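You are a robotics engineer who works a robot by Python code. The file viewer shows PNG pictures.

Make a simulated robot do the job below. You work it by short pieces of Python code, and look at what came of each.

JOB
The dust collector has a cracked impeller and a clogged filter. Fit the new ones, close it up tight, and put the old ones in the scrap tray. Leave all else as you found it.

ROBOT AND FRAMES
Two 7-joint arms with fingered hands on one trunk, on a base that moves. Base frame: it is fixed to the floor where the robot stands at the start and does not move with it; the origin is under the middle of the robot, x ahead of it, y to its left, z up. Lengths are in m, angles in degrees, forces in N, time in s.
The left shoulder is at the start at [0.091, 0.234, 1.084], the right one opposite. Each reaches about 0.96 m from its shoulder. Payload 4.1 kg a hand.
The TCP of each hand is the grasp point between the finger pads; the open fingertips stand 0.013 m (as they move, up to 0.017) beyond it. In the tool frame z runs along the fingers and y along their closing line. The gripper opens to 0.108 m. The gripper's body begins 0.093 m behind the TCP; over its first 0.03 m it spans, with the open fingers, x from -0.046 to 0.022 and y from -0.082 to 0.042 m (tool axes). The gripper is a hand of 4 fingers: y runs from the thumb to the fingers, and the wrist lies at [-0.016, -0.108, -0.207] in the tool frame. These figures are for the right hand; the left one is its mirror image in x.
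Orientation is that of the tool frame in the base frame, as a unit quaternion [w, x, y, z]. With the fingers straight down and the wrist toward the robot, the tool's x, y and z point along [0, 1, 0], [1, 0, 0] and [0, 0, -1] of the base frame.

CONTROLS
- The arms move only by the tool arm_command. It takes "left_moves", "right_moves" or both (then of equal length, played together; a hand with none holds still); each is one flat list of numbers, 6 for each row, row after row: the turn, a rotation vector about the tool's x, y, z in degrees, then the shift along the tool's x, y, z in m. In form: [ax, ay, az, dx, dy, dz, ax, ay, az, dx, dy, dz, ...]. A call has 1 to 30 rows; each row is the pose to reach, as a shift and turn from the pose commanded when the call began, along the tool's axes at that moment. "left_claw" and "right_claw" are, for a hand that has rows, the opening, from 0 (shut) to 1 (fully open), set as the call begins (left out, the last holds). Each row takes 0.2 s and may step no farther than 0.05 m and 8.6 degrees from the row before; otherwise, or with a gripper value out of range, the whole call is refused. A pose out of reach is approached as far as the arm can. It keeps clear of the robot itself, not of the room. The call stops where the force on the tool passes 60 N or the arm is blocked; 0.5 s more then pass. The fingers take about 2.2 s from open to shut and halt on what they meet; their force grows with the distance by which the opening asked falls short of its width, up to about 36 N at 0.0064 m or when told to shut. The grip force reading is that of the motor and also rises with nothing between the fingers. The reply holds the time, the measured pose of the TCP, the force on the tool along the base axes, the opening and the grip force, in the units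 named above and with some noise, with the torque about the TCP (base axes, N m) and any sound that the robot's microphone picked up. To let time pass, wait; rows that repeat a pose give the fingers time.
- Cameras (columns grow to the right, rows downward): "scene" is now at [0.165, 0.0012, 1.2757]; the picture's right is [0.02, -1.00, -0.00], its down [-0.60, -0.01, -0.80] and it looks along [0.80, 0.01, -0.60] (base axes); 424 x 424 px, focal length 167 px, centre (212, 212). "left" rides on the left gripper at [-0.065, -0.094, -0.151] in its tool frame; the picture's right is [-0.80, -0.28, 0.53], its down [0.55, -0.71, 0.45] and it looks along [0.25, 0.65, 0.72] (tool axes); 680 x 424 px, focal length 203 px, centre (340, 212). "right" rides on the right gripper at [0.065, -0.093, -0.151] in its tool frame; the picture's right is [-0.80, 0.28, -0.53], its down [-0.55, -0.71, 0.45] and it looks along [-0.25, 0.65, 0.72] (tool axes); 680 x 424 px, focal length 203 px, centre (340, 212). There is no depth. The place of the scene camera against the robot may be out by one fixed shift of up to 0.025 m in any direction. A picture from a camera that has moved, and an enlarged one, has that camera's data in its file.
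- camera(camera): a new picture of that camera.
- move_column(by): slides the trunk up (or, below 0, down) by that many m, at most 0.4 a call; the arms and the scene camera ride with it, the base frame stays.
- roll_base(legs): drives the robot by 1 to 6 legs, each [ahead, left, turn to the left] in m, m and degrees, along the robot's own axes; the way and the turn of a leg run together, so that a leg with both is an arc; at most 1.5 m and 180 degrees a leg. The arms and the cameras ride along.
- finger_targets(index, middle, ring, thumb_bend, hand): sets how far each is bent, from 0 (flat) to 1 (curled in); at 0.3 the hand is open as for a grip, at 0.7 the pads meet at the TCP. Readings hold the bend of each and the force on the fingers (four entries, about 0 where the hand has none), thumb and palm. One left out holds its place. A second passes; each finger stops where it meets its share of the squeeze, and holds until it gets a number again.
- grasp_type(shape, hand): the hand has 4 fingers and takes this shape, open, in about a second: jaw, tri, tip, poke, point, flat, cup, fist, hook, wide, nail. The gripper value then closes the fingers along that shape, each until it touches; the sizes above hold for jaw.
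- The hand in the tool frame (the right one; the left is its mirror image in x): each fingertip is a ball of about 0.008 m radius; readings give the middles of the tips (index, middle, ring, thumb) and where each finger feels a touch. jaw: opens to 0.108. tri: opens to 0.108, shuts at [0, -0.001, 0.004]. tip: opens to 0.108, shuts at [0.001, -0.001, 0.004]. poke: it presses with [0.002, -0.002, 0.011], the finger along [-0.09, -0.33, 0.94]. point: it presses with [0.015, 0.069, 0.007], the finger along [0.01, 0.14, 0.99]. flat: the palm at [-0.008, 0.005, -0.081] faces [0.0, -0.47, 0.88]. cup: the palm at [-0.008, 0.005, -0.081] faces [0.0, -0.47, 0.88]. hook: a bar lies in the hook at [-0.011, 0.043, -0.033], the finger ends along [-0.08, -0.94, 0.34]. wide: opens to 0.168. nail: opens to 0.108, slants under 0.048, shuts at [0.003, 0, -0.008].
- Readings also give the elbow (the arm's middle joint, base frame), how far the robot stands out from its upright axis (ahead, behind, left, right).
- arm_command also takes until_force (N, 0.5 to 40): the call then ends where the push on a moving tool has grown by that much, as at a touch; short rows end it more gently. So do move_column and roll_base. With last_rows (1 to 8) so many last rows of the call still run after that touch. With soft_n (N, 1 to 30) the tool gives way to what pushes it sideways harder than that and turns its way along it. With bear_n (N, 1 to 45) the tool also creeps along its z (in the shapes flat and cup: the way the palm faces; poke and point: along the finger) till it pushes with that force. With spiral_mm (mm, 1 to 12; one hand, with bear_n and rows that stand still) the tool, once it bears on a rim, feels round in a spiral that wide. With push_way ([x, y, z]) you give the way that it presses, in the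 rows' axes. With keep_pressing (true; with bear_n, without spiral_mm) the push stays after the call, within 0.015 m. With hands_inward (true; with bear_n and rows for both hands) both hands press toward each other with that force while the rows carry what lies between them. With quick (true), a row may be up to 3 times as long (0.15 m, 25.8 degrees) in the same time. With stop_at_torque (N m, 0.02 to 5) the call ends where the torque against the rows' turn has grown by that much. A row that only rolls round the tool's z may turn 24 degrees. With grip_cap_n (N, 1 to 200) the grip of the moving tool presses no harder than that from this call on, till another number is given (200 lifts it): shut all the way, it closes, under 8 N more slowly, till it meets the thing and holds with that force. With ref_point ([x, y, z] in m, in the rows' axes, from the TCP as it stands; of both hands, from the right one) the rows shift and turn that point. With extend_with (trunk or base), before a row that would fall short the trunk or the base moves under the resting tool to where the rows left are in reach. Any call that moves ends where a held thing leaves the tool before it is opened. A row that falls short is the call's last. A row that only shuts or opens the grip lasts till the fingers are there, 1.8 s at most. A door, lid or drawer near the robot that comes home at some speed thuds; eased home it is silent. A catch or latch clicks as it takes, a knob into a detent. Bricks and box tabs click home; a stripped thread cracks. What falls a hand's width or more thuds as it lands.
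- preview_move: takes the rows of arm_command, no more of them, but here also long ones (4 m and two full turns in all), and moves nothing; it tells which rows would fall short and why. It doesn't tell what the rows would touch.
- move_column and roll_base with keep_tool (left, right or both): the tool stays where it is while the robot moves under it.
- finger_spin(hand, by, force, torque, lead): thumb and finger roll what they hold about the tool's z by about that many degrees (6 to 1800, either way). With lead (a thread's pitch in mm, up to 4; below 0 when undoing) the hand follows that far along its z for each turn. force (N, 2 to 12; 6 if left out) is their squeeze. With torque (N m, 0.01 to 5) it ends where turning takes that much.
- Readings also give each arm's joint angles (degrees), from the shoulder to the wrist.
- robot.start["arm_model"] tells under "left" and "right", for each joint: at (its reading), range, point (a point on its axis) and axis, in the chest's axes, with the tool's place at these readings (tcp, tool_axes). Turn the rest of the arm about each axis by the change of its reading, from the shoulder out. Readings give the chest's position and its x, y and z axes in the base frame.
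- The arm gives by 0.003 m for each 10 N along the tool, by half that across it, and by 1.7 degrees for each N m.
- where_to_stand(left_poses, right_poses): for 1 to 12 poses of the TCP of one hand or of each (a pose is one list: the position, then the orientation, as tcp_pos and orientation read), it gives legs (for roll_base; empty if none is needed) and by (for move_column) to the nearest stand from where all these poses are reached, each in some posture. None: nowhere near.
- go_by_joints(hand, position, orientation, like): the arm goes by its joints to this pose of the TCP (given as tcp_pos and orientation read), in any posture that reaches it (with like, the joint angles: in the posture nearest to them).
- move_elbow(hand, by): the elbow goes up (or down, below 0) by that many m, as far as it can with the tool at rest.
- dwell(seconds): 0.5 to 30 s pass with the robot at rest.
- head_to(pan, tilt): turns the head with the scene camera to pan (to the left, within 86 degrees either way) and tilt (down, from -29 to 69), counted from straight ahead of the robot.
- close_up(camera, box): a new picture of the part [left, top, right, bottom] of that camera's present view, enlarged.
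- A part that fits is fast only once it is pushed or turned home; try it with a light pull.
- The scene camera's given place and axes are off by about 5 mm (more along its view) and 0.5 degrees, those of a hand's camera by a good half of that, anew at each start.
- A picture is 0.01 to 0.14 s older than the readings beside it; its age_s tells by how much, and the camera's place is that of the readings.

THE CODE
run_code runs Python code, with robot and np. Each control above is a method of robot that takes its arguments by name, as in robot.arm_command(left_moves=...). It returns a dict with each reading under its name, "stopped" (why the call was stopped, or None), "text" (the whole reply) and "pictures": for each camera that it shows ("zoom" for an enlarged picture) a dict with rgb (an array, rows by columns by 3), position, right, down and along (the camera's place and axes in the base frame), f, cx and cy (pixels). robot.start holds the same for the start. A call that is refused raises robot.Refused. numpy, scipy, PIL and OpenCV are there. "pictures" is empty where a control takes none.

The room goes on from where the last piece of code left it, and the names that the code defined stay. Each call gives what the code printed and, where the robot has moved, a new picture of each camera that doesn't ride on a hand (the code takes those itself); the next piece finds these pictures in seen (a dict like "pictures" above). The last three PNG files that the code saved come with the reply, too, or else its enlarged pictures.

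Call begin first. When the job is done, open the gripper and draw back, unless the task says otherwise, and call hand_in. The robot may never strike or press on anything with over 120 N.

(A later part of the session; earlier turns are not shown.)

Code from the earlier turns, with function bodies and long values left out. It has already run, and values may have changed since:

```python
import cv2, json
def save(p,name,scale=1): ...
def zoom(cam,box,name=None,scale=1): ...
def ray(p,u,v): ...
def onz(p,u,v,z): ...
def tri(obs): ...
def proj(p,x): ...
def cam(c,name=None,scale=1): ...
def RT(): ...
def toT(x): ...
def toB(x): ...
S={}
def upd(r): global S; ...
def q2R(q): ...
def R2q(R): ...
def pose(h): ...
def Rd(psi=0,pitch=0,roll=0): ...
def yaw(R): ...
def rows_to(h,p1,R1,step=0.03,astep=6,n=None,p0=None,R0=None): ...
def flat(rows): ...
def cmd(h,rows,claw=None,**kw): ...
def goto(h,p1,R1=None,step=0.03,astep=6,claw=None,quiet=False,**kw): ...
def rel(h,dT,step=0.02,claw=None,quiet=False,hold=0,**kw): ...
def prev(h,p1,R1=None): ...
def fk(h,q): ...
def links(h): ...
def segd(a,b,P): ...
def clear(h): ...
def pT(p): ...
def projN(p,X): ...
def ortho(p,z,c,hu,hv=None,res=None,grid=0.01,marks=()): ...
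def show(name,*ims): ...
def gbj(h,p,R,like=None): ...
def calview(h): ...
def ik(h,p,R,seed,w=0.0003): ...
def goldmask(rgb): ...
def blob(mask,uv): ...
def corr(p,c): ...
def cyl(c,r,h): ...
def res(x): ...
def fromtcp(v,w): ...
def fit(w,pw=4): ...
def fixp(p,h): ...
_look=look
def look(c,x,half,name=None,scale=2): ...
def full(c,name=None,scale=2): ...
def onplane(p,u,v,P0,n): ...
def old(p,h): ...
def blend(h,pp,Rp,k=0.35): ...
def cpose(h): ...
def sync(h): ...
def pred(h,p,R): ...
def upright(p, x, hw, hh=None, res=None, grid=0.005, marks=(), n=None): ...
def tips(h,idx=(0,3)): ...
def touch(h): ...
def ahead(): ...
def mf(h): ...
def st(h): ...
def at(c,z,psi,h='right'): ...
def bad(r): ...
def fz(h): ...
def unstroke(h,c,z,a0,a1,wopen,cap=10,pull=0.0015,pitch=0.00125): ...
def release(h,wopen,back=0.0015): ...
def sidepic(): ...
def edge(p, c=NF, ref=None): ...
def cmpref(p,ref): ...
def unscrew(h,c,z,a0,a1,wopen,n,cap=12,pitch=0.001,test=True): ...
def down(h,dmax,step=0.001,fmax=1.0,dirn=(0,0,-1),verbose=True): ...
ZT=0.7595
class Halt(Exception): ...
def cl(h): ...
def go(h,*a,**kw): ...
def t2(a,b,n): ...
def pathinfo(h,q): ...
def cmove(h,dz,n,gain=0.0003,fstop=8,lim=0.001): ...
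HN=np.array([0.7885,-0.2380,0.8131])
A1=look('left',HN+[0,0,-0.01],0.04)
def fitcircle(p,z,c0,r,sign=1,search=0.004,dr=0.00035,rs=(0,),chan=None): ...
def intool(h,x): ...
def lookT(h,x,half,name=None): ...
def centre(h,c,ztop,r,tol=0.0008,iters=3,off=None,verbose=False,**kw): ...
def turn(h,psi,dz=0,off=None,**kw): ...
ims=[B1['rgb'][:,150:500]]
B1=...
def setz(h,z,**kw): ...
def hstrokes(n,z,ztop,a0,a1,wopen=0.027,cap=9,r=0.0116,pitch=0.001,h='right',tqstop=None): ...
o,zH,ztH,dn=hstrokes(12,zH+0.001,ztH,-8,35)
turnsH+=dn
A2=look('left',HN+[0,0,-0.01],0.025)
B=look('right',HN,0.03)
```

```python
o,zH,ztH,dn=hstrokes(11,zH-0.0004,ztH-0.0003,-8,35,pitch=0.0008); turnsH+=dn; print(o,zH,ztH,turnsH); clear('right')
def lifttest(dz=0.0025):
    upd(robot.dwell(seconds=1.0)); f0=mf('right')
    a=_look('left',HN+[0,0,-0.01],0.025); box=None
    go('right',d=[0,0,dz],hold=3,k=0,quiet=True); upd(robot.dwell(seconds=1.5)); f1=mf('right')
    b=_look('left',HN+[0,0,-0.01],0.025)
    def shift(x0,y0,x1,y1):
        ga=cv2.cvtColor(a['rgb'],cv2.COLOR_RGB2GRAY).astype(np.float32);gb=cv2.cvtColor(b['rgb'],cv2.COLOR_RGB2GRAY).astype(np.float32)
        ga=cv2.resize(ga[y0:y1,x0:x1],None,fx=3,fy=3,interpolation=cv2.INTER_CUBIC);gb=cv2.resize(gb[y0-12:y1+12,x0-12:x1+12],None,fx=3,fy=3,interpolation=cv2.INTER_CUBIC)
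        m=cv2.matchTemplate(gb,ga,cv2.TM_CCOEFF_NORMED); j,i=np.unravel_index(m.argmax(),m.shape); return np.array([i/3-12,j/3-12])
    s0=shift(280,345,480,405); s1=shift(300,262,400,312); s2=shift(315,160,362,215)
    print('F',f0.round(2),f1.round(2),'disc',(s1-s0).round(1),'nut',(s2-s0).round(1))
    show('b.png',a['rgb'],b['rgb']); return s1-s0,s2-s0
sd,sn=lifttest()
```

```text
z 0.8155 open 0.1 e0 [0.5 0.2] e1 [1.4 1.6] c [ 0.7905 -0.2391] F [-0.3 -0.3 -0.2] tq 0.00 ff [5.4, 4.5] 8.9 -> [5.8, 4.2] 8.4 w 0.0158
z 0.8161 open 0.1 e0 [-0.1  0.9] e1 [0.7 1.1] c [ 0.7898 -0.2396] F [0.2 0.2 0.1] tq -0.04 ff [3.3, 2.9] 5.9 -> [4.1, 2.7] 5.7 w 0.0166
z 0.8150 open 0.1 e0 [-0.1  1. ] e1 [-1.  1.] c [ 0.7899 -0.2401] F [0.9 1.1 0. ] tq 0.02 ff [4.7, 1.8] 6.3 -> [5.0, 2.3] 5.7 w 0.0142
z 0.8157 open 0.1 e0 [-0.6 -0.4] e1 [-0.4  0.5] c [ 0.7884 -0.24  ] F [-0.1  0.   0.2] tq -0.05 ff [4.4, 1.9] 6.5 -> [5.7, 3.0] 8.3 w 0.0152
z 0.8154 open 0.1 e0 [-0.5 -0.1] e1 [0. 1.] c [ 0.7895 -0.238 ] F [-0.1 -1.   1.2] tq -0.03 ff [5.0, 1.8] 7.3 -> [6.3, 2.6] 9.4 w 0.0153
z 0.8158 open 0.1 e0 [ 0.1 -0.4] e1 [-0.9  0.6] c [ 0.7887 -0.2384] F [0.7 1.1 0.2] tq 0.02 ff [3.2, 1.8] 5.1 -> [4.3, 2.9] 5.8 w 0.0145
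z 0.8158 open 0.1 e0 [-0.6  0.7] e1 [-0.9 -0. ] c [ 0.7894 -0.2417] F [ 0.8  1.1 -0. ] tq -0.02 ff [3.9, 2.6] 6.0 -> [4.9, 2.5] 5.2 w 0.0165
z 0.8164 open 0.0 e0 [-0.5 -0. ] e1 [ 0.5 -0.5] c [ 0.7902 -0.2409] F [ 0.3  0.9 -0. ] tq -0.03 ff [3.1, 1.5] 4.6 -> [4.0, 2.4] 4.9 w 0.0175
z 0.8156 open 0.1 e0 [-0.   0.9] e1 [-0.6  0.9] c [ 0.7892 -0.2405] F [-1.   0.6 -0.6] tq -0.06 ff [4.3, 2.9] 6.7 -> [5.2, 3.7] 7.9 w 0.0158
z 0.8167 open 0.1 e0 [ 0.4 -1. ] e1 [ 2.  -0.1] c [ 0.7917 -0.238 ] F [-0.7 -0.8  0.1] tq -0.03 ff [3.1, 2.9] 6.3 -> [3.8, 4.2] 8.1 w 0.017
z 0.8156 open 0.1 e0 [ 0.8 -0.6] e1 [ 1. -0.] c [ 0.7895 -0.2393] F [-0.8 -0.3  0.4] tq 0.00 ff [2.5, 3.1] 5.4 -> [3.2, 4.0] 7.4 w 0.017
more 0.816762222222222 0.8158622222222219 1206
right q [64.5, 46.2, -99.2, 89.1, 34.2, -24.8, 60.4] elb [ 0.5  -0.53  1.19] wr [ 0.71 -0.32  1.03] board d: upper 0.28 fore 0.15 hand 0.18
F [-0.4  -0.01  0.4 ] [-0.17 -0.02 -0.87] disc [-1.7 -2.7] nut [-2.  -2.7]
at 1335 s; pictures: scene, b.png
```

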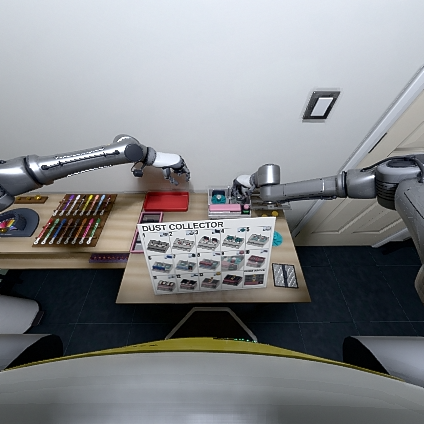

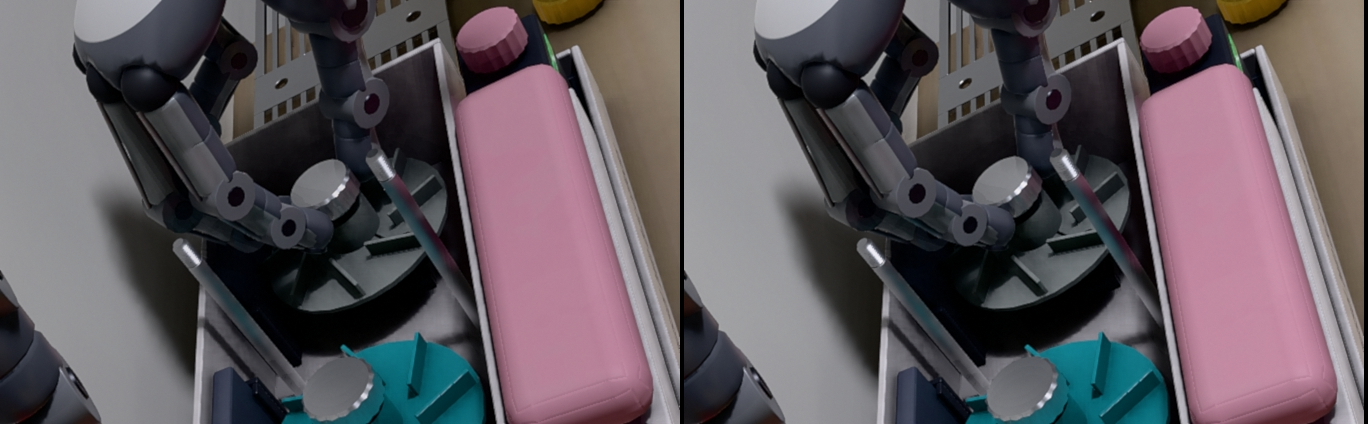

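```python
go('right',d=[0,0,-0.0025],hold=2,k=0,quiet=True)
for j in range(3):
    o,zH,ztH,dn=hstrokes(4,zH,ztH,-8,35,pitch=0.0008); turnsH+=dn; print(o,zH,ztH,turnsH)
    if o!='more': break
    sd,sn=lifttest(0.003)
    if np.linalg.norm(sd)<1.2 and np.linalg.norm(sn)>2: print('free'); break
    go('right',d=[0,0,-0.003],hold=2,k=0,quiet=True)
```

```text
z 0.8163 open 0.1 e0 [0.2 0.5] e1 [-0.9  0.7] c [ 0.7897 -0.2391] F [-0.1  0.   0.3] tq -0.02 ff [3.1, 3.0] 5.5 -> [4.8, 3.0] 7.3 w 0.0183
z 0.8175 open 0.1 e0 [-0.1  1. ] e1 [0.9 0.9] c [ 0.7902 -0.2403] F [-0.2  0.2 -0.1] tq 0.01 ff [4.9, 3.9] 8.3 -> [5.5, 3.1] 8.4 w 0.0154
z 0.8155 open 0.1 e0 [0.1 0.7] e1 [-1.5  1.9] c [ 0.788  -0.2392] F [0.7 0.2 0. ] tq 0.01 ff [2.7, 1.6] 4.1 -> [5.3, 2.8] 7.7 w 0.0166
z 0.8183 open 0.1 e0 [-0.4  0.5] e1 [0.9 0.6] c [ 0.7905 -0.2384] F [-0.1 -0.3 -0.4] tq 0.01 ff [3.3, 2.2] 5.7 -> [3.4, 1.9] 5.1 w 0.0167
more 0.817144444444444 0.816244444444444 1378
F [ 0.12 -0.05 -0.03] [-0.03  0.13 -0.29] disc [0. 0.] nut [-3.  -6.3]
free
at 1372 s; pictures: scene, b.png
```

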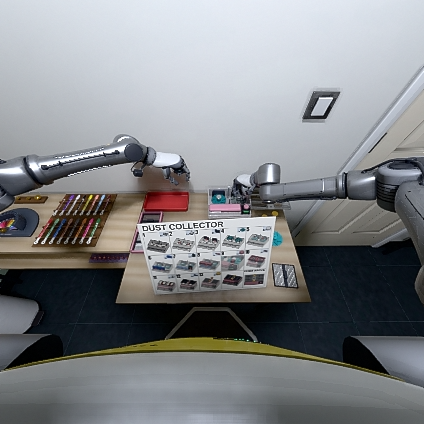

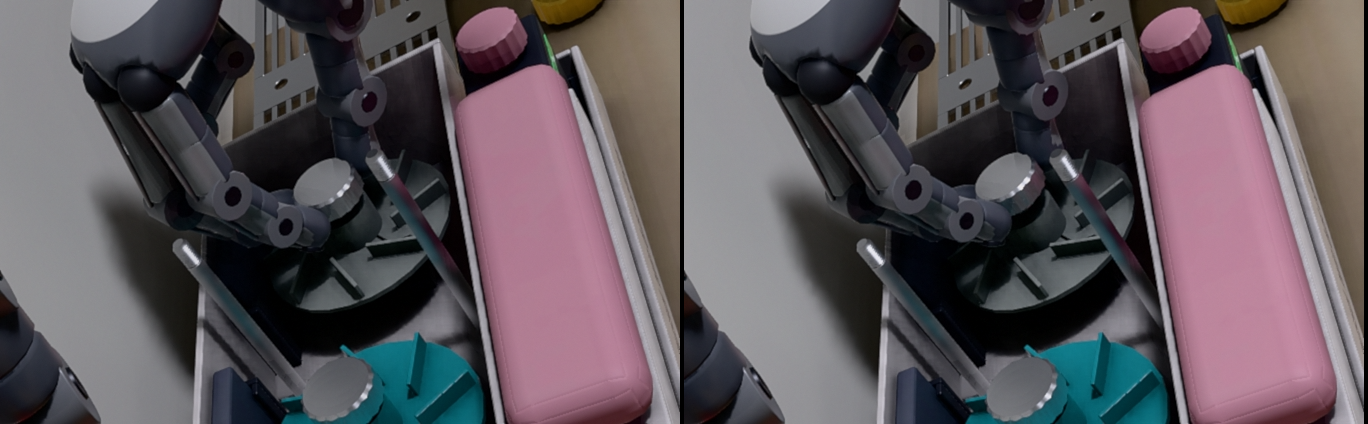

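```python
go('right',d=[0,0,0.009],step=0.002,hold=2,k=0)
A=look('left',HN+[0,0,0.0],0.03,'b.png')
go('right',d=[0,0,0.03],step=0.005,hold=1,quiet=True)
go('right',*at([0.775,-0.275],0.885,25),step=0.01,hold=3)
A=look('left',HN+[0,0,-0.01],0.03);B=look('right',HN+[0,0,-0.01],0.03,'c.png'); SH_A,SH_B=A,B
show('a.png',upright(A,HN+[0,0,-0.01],0.035,0.025))
```

```text
right t=1373.7 p=[ 0.7886 -0.2396  0.83  ] yaw=34.6 z=[-0.002  0.001] F=[-0.6  0.8  0.7] Fm=[-0.1 -0.3 -0.2] Tq=[-0.03 -0.    0.  ] w=0.0156 ff=[3.9, 2.0, 0.1, 0.0, 5.2, 0.0] ahead=0.849
    touch [[0.0083, 0.0097, 0.0042], [-0.0064, 0.0083, 0.0038], None, [-0.0001, -0.0122, 0.0033]]
   >> stops so far: 1
right t=1377.9 p=[ 0.7744 -0.2755  0.884 ] yaw=25.2 z=[-0.001  0.006] F=[ 0.1  0.6 -1. ] Fm=[ 0.1 -0.2  0.1] Tq=[ 0.02  0.01 -0.01] w=0.0169 ff=[3.4, 1.9, 0.1, 0.0, 4.8, 0.1] ahead=0.835
    touch [[0.0082, 0.0104, 0.0043], [-0.0061, 0.0085, 0.0042], None, [0.0015, -0.0126, 0.0026]]
   >> stops so far: 1
at 1378 s; pictures: scene, b.png, c.png, a.png
```

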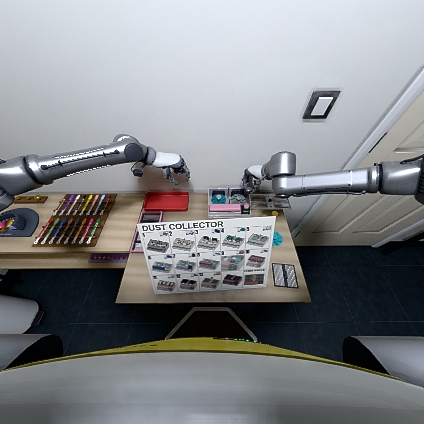

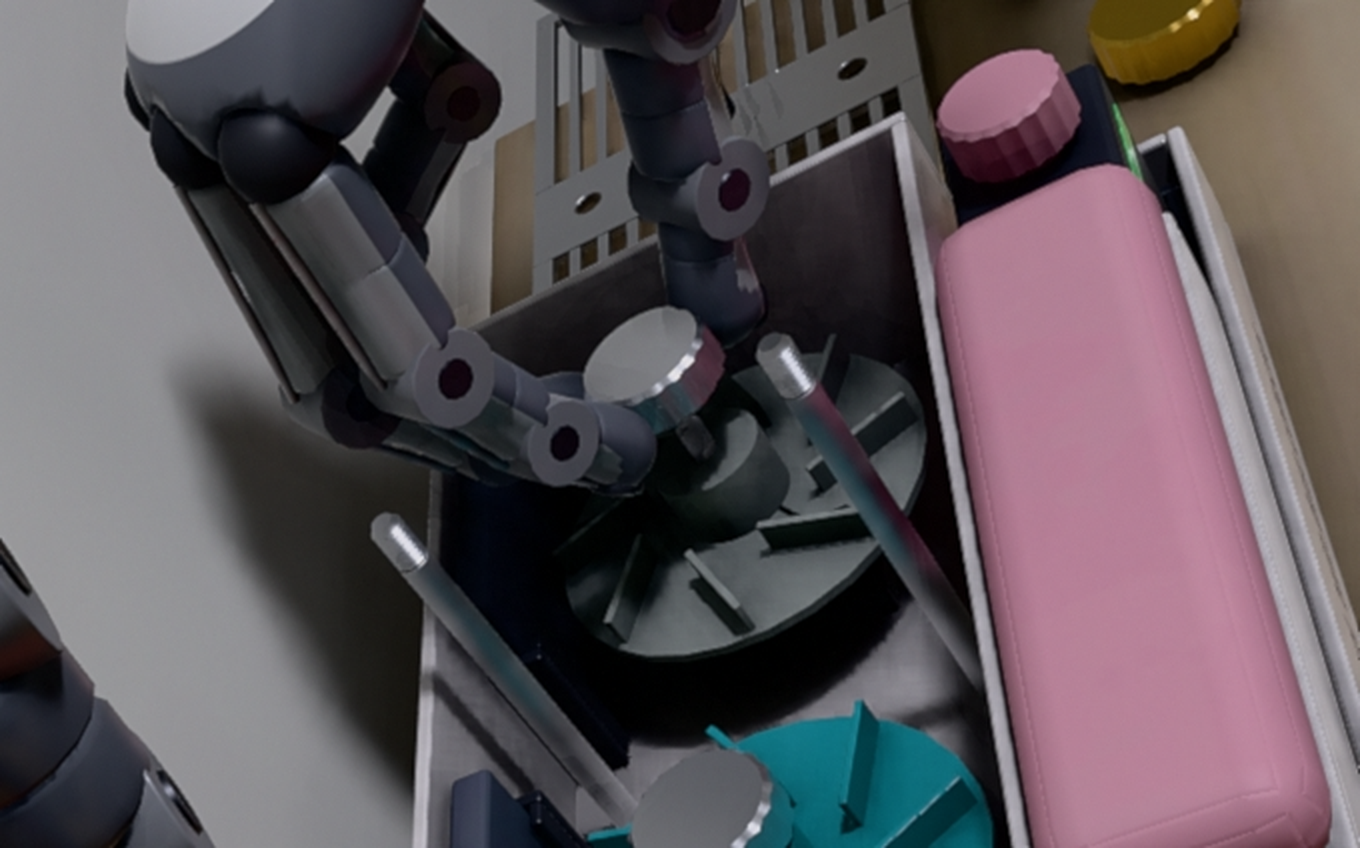

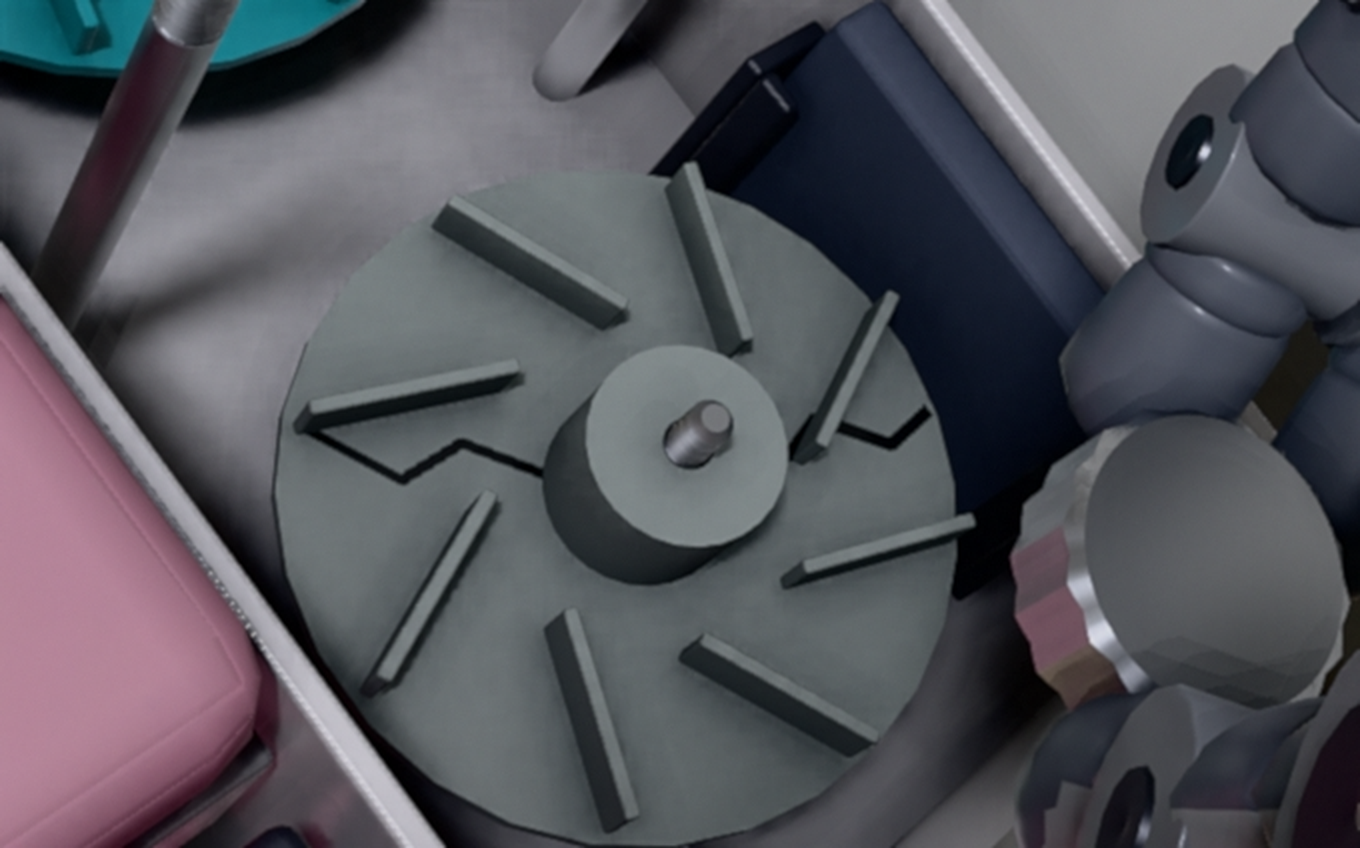

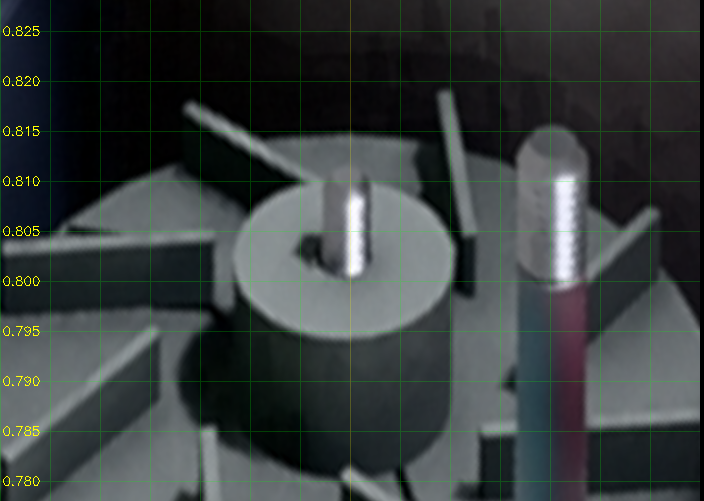

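```python
P3=np.array([0.655,-0.420]); pred('right',*at(P3,0.775,15))
go('right',*at([0.70,-0.40],0.89,15),step=0.015,quiet=True); clear('right')
go('right',*at(P3,0.83,15),step=0.015,quiet=True); clear('right')
go('right',*at(P3,0.781,15),step=0.01); clear('right')
down('right',0.012,0.001,0.9)
B=look('right',np.r_[P3,0.77],0.04,'c.png')
```

```text
pred right [ 36.  67. -83. 105.   7. -32.  79.] err 0.0000 elb [ 0.34 -0.66  1.16] wr [ 0.55 -0.46  0.98] board d: upper 0.39 fore 0.17 hand 0.17
right q [54.9, 73.4, -89.9, 115.1, 24.4, -38.0, 75.0] elb [ 0.38 -0.66  1.25] wr [ 0.6  -0.45  1.1 ] board d: upper 0.40 fore 0.18 hand 0.17
right q [43.1, 73.0, -87.3, 112.8, 11.2, -34.9, 80.2] elb [ 0.35 -0.67  1.21] wr [ 0.55 -0.46  1.04] board d: upper 0.40 fore 0.17 hand 0.17
right t=1385.0 p=[ 0.6545 -0.4208  0.781 ] yaw=15.1 z=[-0.001 -0.001] F=[-0.3 -0.4 -0.6] Fm=[-0.3 -0.4 -0.6] Tq=[-0.02 -0.   -0.01] w=0.016 ff=[3.8, 1.5, 0.0, 0.0, 5.2, 0.0] ahead=0.811
    touch [[0.0084, 0.0101, 0.0043], [-0.0058, 0.0075, 0.0046], None, [0.0012, -0.0117, 0.0026]]
   >> stops so far: 1
right q [38.7, 68.3, -86.2, 106.1, 6.3, -32.5, 81.9] elb [ 0.35 -0.66  1.17] wr [ 0.55 -0.46  0.99] board d: upper 0.39 fore 0.17 hand 0.17
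down [(0.78, -0.4), (0.7785, -0.5), (0.7765, -0.3), (0.7766, -0.5), (0.7766, 0.1), (0.7738, -0.4), (0.7736, -0.3), (0.7731, 2.3)] cmd [ 0.6549 -0.4206  0.772 ] hit True
right t=1396.2 p=[ 0.6555 -0.4211  0.7731] yaw=15.1 z=[-0.004 -0.004] F=[-0.4 -1.6  2.7] Fm=[-0.1 -0.9  2.3] Tq=[0.01 0.06 0.03] w=0.0172 ff=[4.8, 2.8, 0.0, 0.0, 9.7, 0.0] ahead=0.810
    touch [[0.0072, 0.0093, 0.0035], [-0.0053, 0.0082, 0.0024], None, [0.0014, -0.0151, 0.0055]]
   >> stops so far: 1
at 1396 s; pictures: scene, c.png
```

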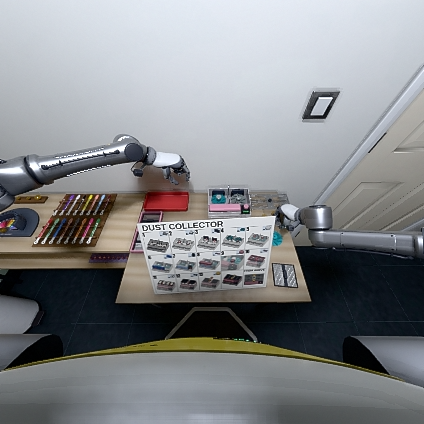

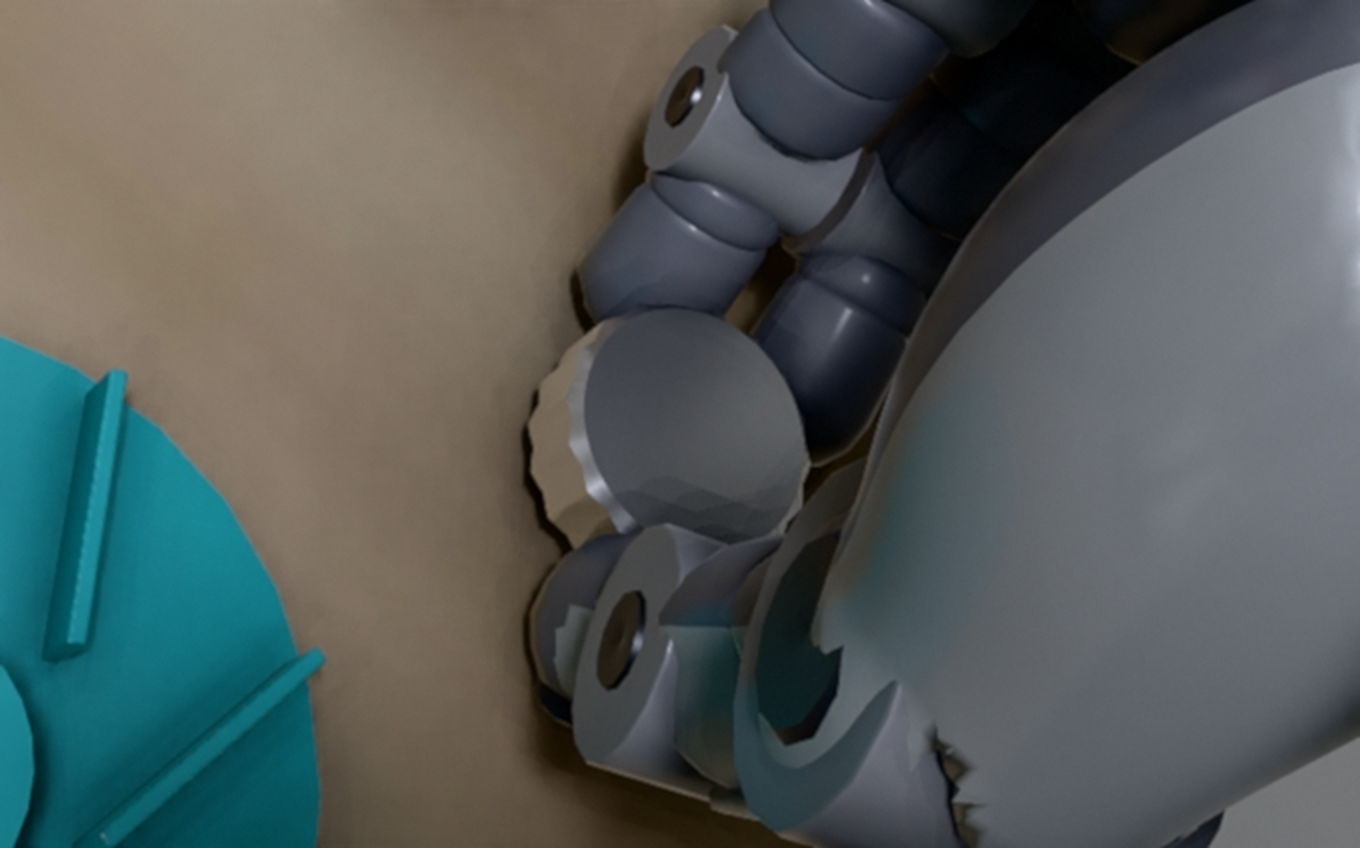

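```python
go('right',d=[0,0,0.0012],claw=0.03/0.108,hold=3,k=0,quiet=True)
go('right',d=[0,0,0.05],step=0.012,hold=2,quiet=True)
B=look('right',np.r_[P3,0.77],0.05); c3,r3,sc=fitcircle(B,ZT+0.011,P3,0.0116,sign=0); print(c3,sc)
NI=np.array([0.587,-0.383,ZT+0.016]); B2=look('right',NI,0.05)
show('c.png',ortho(B,ZT+0.011,P3,0.03,res=0.0001,grid=0.005,marks=[(c3[0],c3[1],0.0116)]),B2['rgb'])
go('right',[0.70,-0.38,0.90],Rd(10),quiet=True)
go('right',[0.76,-0.25,0.92],Rd(0),quiet=True)
upd(robot.grasp_type(shape='nail',hand='right'))
go('left',[0.76,-0.02,0.92],Rd(-80,-25),quiet=True,astep=4); clear('left')
ims=[]
for w in (0.036,0.022,0.010):
    go('right',claw=w/0.108,hold=6,k=0,quiet=True); print(w,S['right_grip_width'],S['right_fingertips'],'%.4f'%(ahead()-pose('right')[0][0]))
    P,R=pose('right'); A=look('left',P+[0,0,0.015],0.05)
    ims.append(upright(A,P+[0,0,0.015],0.06,0.045,res=0.00025,n=[0,-1,0],marks=tips('right')+[P]))
show('a.png',*ims); print(P)
```

```text
[ 0.6537 -0.4188  0.7705] 3.6003036
left q [49.1, 46.3, -54.1, 90.2, 113.1, -40.3, -55.8] elb [0.46 0.36 1.13] wr [0.74 0.17 1.06] board d: upper 0.25 fore 0.18 hand 0.24
0.036 0.0372 [[0.0016, 0.026, -0.0083], [-0.0098, -0.0037, -0.0508], [-0.0267, -0.0076, -0.0601], [-0.0012, -0.0271, -0.0086]] 0.0678
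0.022 0.0219 [[0.0027, 0.0189, -0.0068], [-0.0098, -0.0037, -0.0508], [-0.0267, -0.0076, -0.0601], [-0.0004, -0.0194, -0.0091]] 0.0618
0.01 0.0097 [[0.0025, 0.0128, -0.0069], [-0.0085, -0.0041, -0.051], [-0.0267, -0.0076, -0.0601], [0.0007, -0.0142, -0.0098]] 0.0568
[ 0.7597 -0.2495  0.9207]
at 1412 s; pictures: scene, c.png, a.png
```

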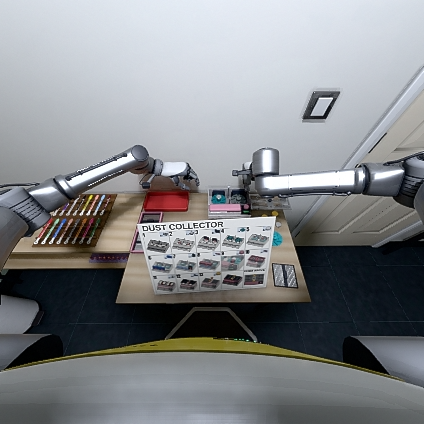

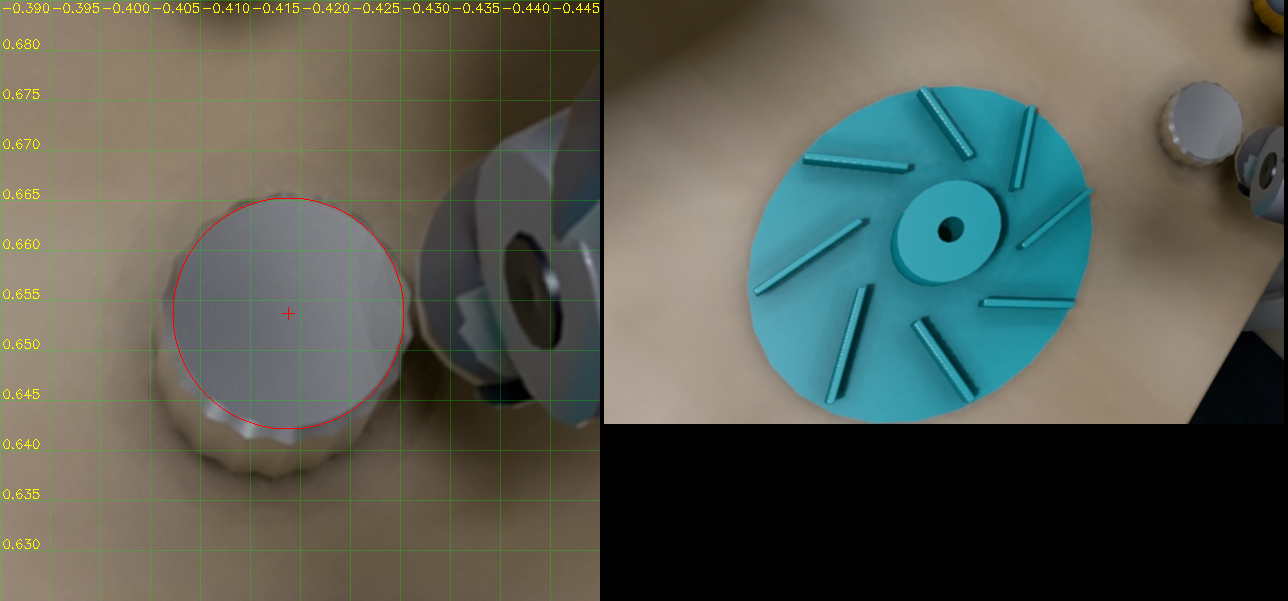

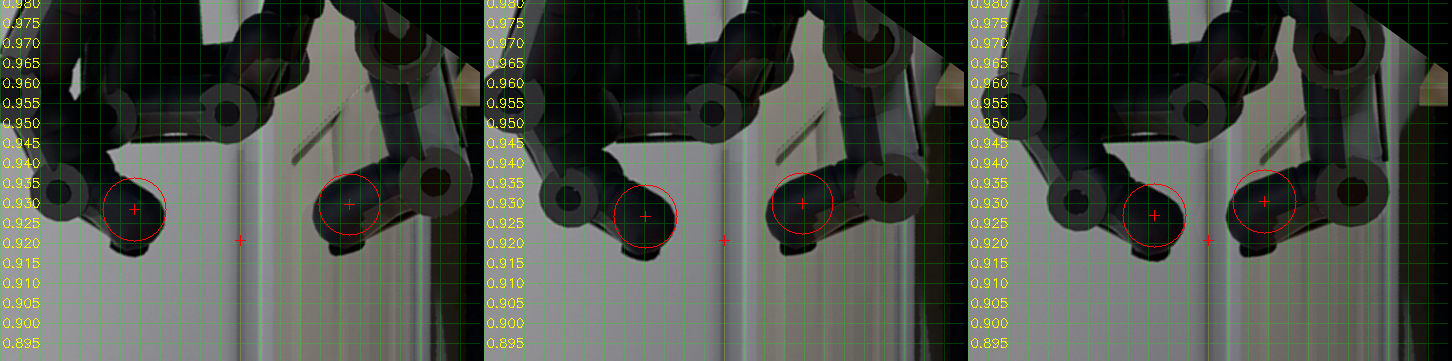

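```python
ch,rh,sc=fitcircle(SH_B,0.802,HN,0.011,sign=0,rs=(-0.0003,0,0.0003)); print('old hub',ch,rh,sc)
cn,rn,sc=fitcircle(B2,ZT+0.016,NI,0.011,sign=0,search=0.008,rs=(-0.0003,0,0.0003)); print('new hub',cn,rn,sc)
NEW_B=B2
show('a.png',ortho(SH_B,0.794,ch,0.042,res=0.00012,grid=0.005,marks=[(ch[0],ch[1],0.02)]),ortho(B2,ZT+0.008,cn,0.042,res=0.00012,grid=0.005,marks=[(cn[0],cn[1],0.02)]))
```

```text
old hub [ 0.788  -0.2386  0.802 ] 0.011 7.5367246
new hub [ 0.5863 -0.386   0.7755] 0.011 6.475464
at 1412 s; pictures: a.png
```

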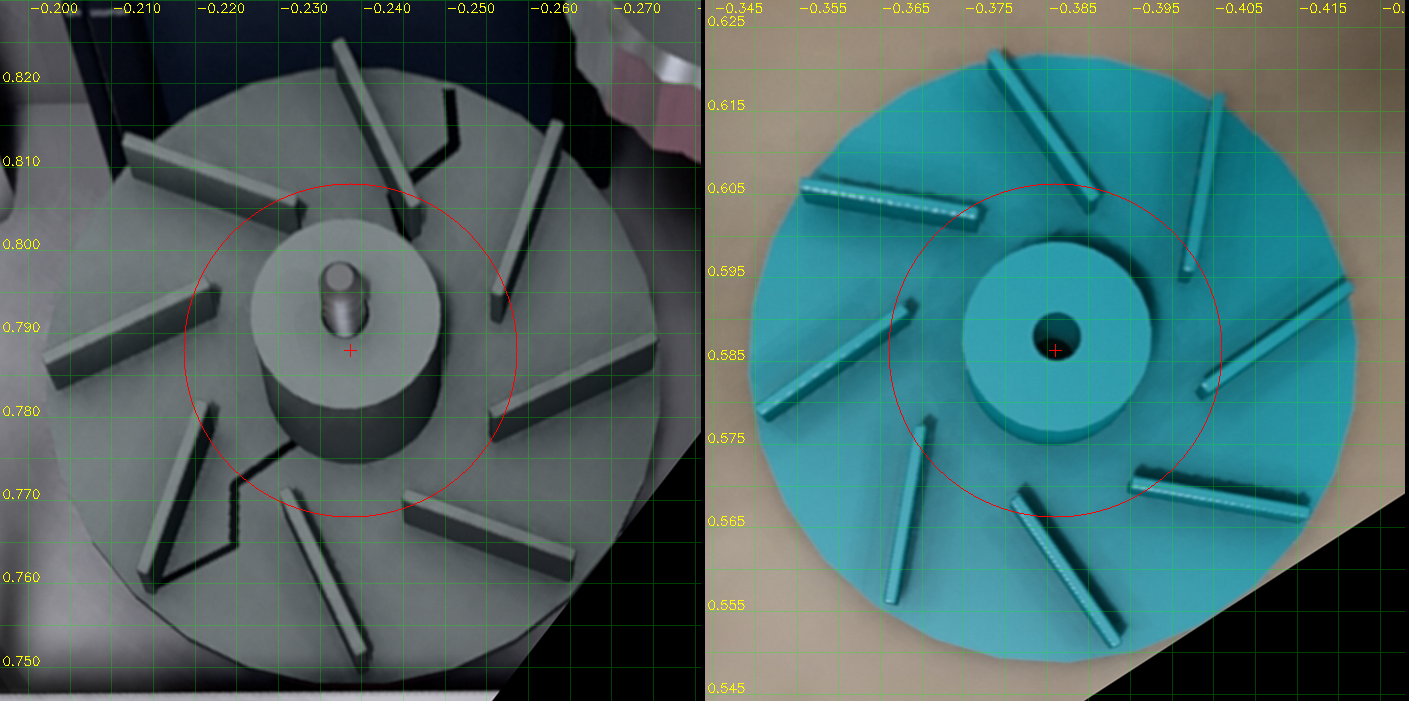

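```python
upd(robot.grasp_type(shape='tip',hand='right')); OFF=np.array([0.0,-0.0005,0])
go('left',[0.76,0.02,0.95],Rd(-72,-12),quiet=True,astep=4); clear('left')
go('right',[0.77,-0.26,0.92],Rd(15),claw=0.029/0.108,hold=6,quiet=True); clear('right')
upd(robot.move_elbow(hand='right',by=-0.10)); clear('right')
HB=np.array([0.7884,-0.2386,0.802])
go('right',*at(HB,0.88,52),astep=3,step=0.012,quiet=True); clear('right')
pred('right',*at(HB,0.805,52))
go('right',*at(HB,0.83,52),step=0.008,hold=3); clear('right')
err,cc,B=centre('right',None,0.802,0.011,verbose=True,sign=0); save(B,'c.png',2)
A=look('left',HB+[0,0,0.02],0.05,'b.png')
```

```text
left q [59.8, 55.0, -68.6, 100.5, 96.8, -34.7, -26.9] elb [0.47 0.39 1.21] wr [0.72 0.17 1.13] board d: upper 0.30 fore 0.22 hand 0.24
right q [64.7, 54.7, -87.6, 107.8, 33.4, -50.9, 75.4] elb [ 0.48 -0.57  1.22] wr [ 0.67 -0.3   1.13] board d: upper 0.33 fore 0.17 hand 0.17
right q [47.1, 47.8, -61.3, 107.3, 33.3, -64.0, 56.8] elb [ 0.45 -0.56  1.13] wr [ 0.67 -0.3   1.13] board d: upper 0.29 fore 0.15 hand 0.17
right q [55.3, 47.8, -70.0, 94.5, 64.8, -41.4, 8.0] elb [ 0.48 -0.55  1.16] wr [ 0.73 -0.33  1.09] board d: upper 0.29 fore 0.18 hand 0.21
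pred right [ 52.  42. -72.  85.  65. -35.   2.] err 0.0000 elb [ 0.47 -0.53  1.12] wr [ 0.73 -0.33  1.01] board d: upper 0.25 fore 0.16 hand 0.21
right t=1424.4 p=[ 0.7882 -0.2362  0.8308] yaw=51.9 z=[ 0.    -0.004] F=[0.2 0.6 0.1] Fm=[ 0.   0.  -0.2] Tq=[ 0.04 -0.01 -0.03] w=0.0301 ff=[0.1, 0.0, 0.1, 0.0, 0.1, 0.0] ahead=0.851
   >> stops so far: 1
right q [53.1, 44.3, -72.2, 88.7, 64.0, -37.2, 5.0] elb [ 0.47 -0.54  1.14] wr [ 0.73 -0.33  1.04] board d: upper 0.27 fore 0.16 hand 0.21
centre [ 0.7888 -0.2385  0.802 ] err [ 0.8571 -1.8571] sc 5.6
centre [ 0.7891 -0.2392  0.802 ] err [-0.8571  0.1429] sc 6.4
centre [ 0.7884 -0.2394  0.802 ] err [-0.5  0. ] sc 6.4
at 1426 s; pictures: scene, c.png, b.png
```

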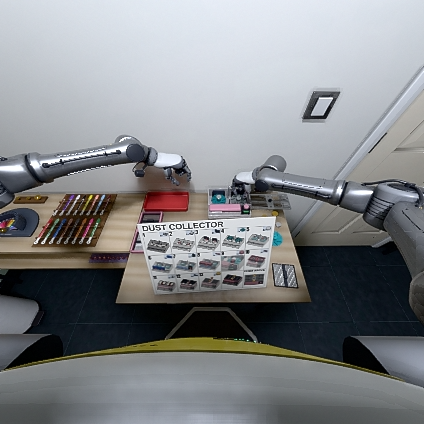

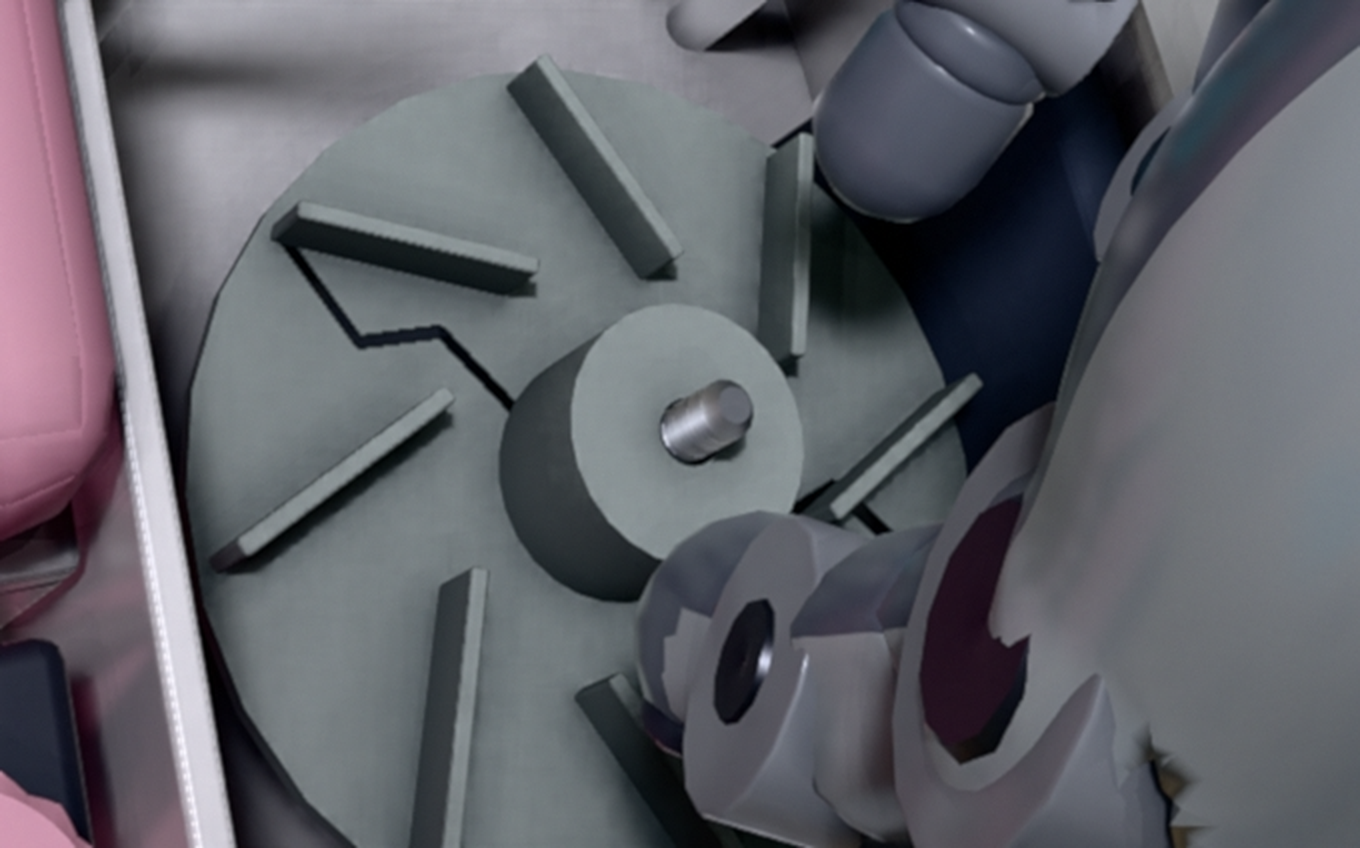

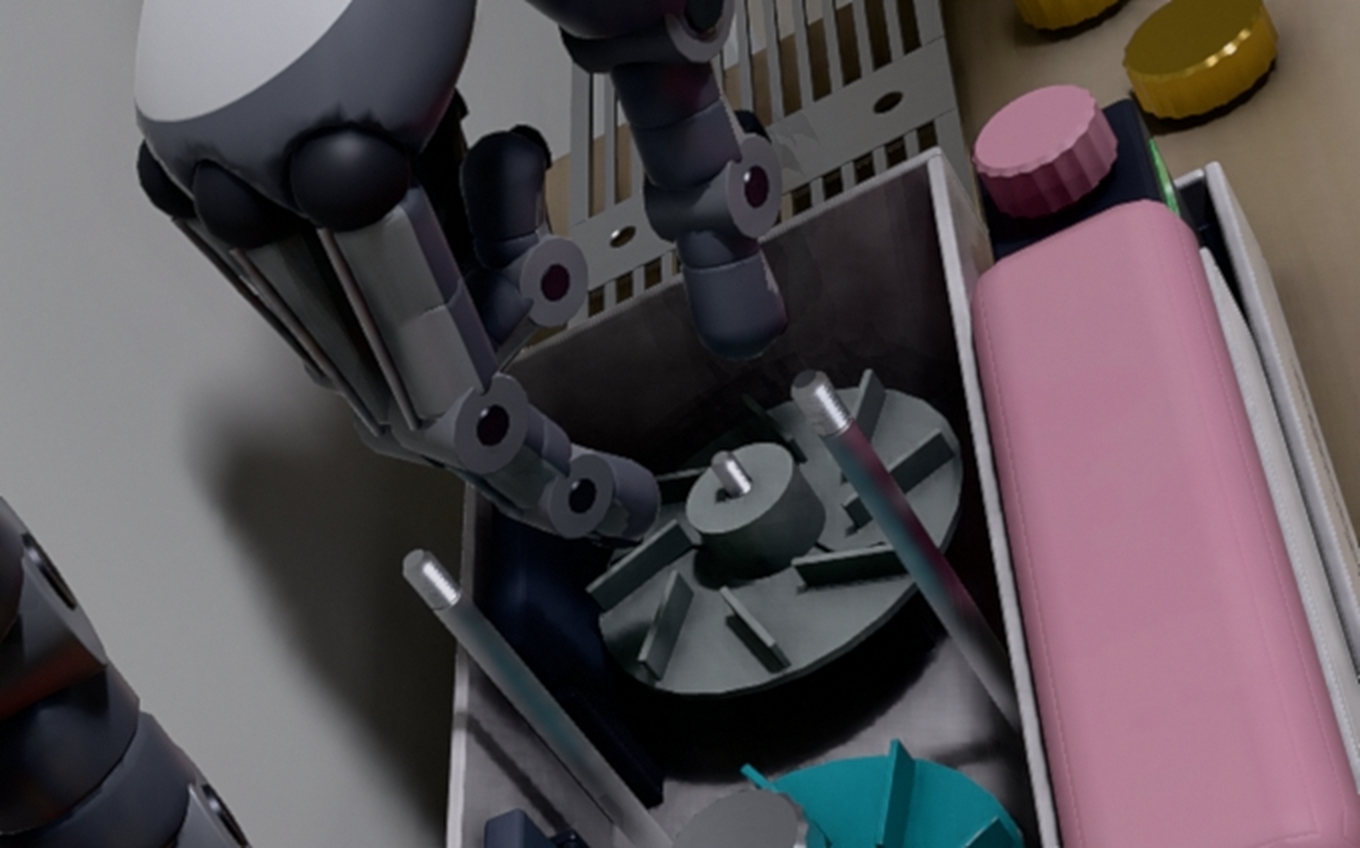

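```python
go('right',d=[0,0,setz('right',0.812)],step=0.005,hold=3,claw=0.027/0.108)
err,cc,B=centre('right',None,0.802,0.011,verbose=True,sign=0)
down('right',0.011,0.001,0.8)
err,cc,B=centre('right',None,0.802,0.011,verbose=True,sign=0,iters=0); save(B,'c.png',2)
A=look('left',HB+[0,0,0.0],0.05,'b.png')
```

```text
right t=1427.7 p=[ 0.7895 -0.2396  0.8123] yaw=51.9 z=[ 0.    -0.004] F=[ 0.1 -0.8  0.2] Fm=[ 0.3  0.3 -0.3] Tq=[0.01 0.02 0.03] w=0.0266 ff=[0.0, 0.0, 0.0, 0.0, 0.1, 0.0] ahead=0.852
   >> stops so far: 1
centre [ 0.7891 -0.239   0.802 ] err [-0.1429  1.    ] sc 7.4
centre [ 0.7877 -0.2389  0.802 ] err [-0.6429 -0.3571] sc 7.3
down [(0.8107, 0.1), (0.8097, 0.3), (0.8097, 0.5), (0.8097, 0.1), (0.8091, 0.0), (0.8066, 1.1)] cmd [ 0.7888 -0.2383  0.8064] hit True
right t=1434.1 p=[ 0.7881 -0.2386  0.8066] yaw=51.9 z=[ 0.    -0.004] F=[-0.4  0.1  0.3] Fm=[0.1 0.3 1. ] Tq=[0.02 0.04 0.  ] w=0.0297 ff=[0.2, 0.0, 0.0, 0.0, 0.5, 0.0] ahead=0.851
    touch [None, None, None, [-0.0041, -0.0191, 0.0087]]
   >> stops so far: 1
centre [ 0.788  -0.2393  0.802 ] err [ 0.1429 -0.3571] sc 8.2
at 1434 s; pictures: scene, c.png, b.png
```

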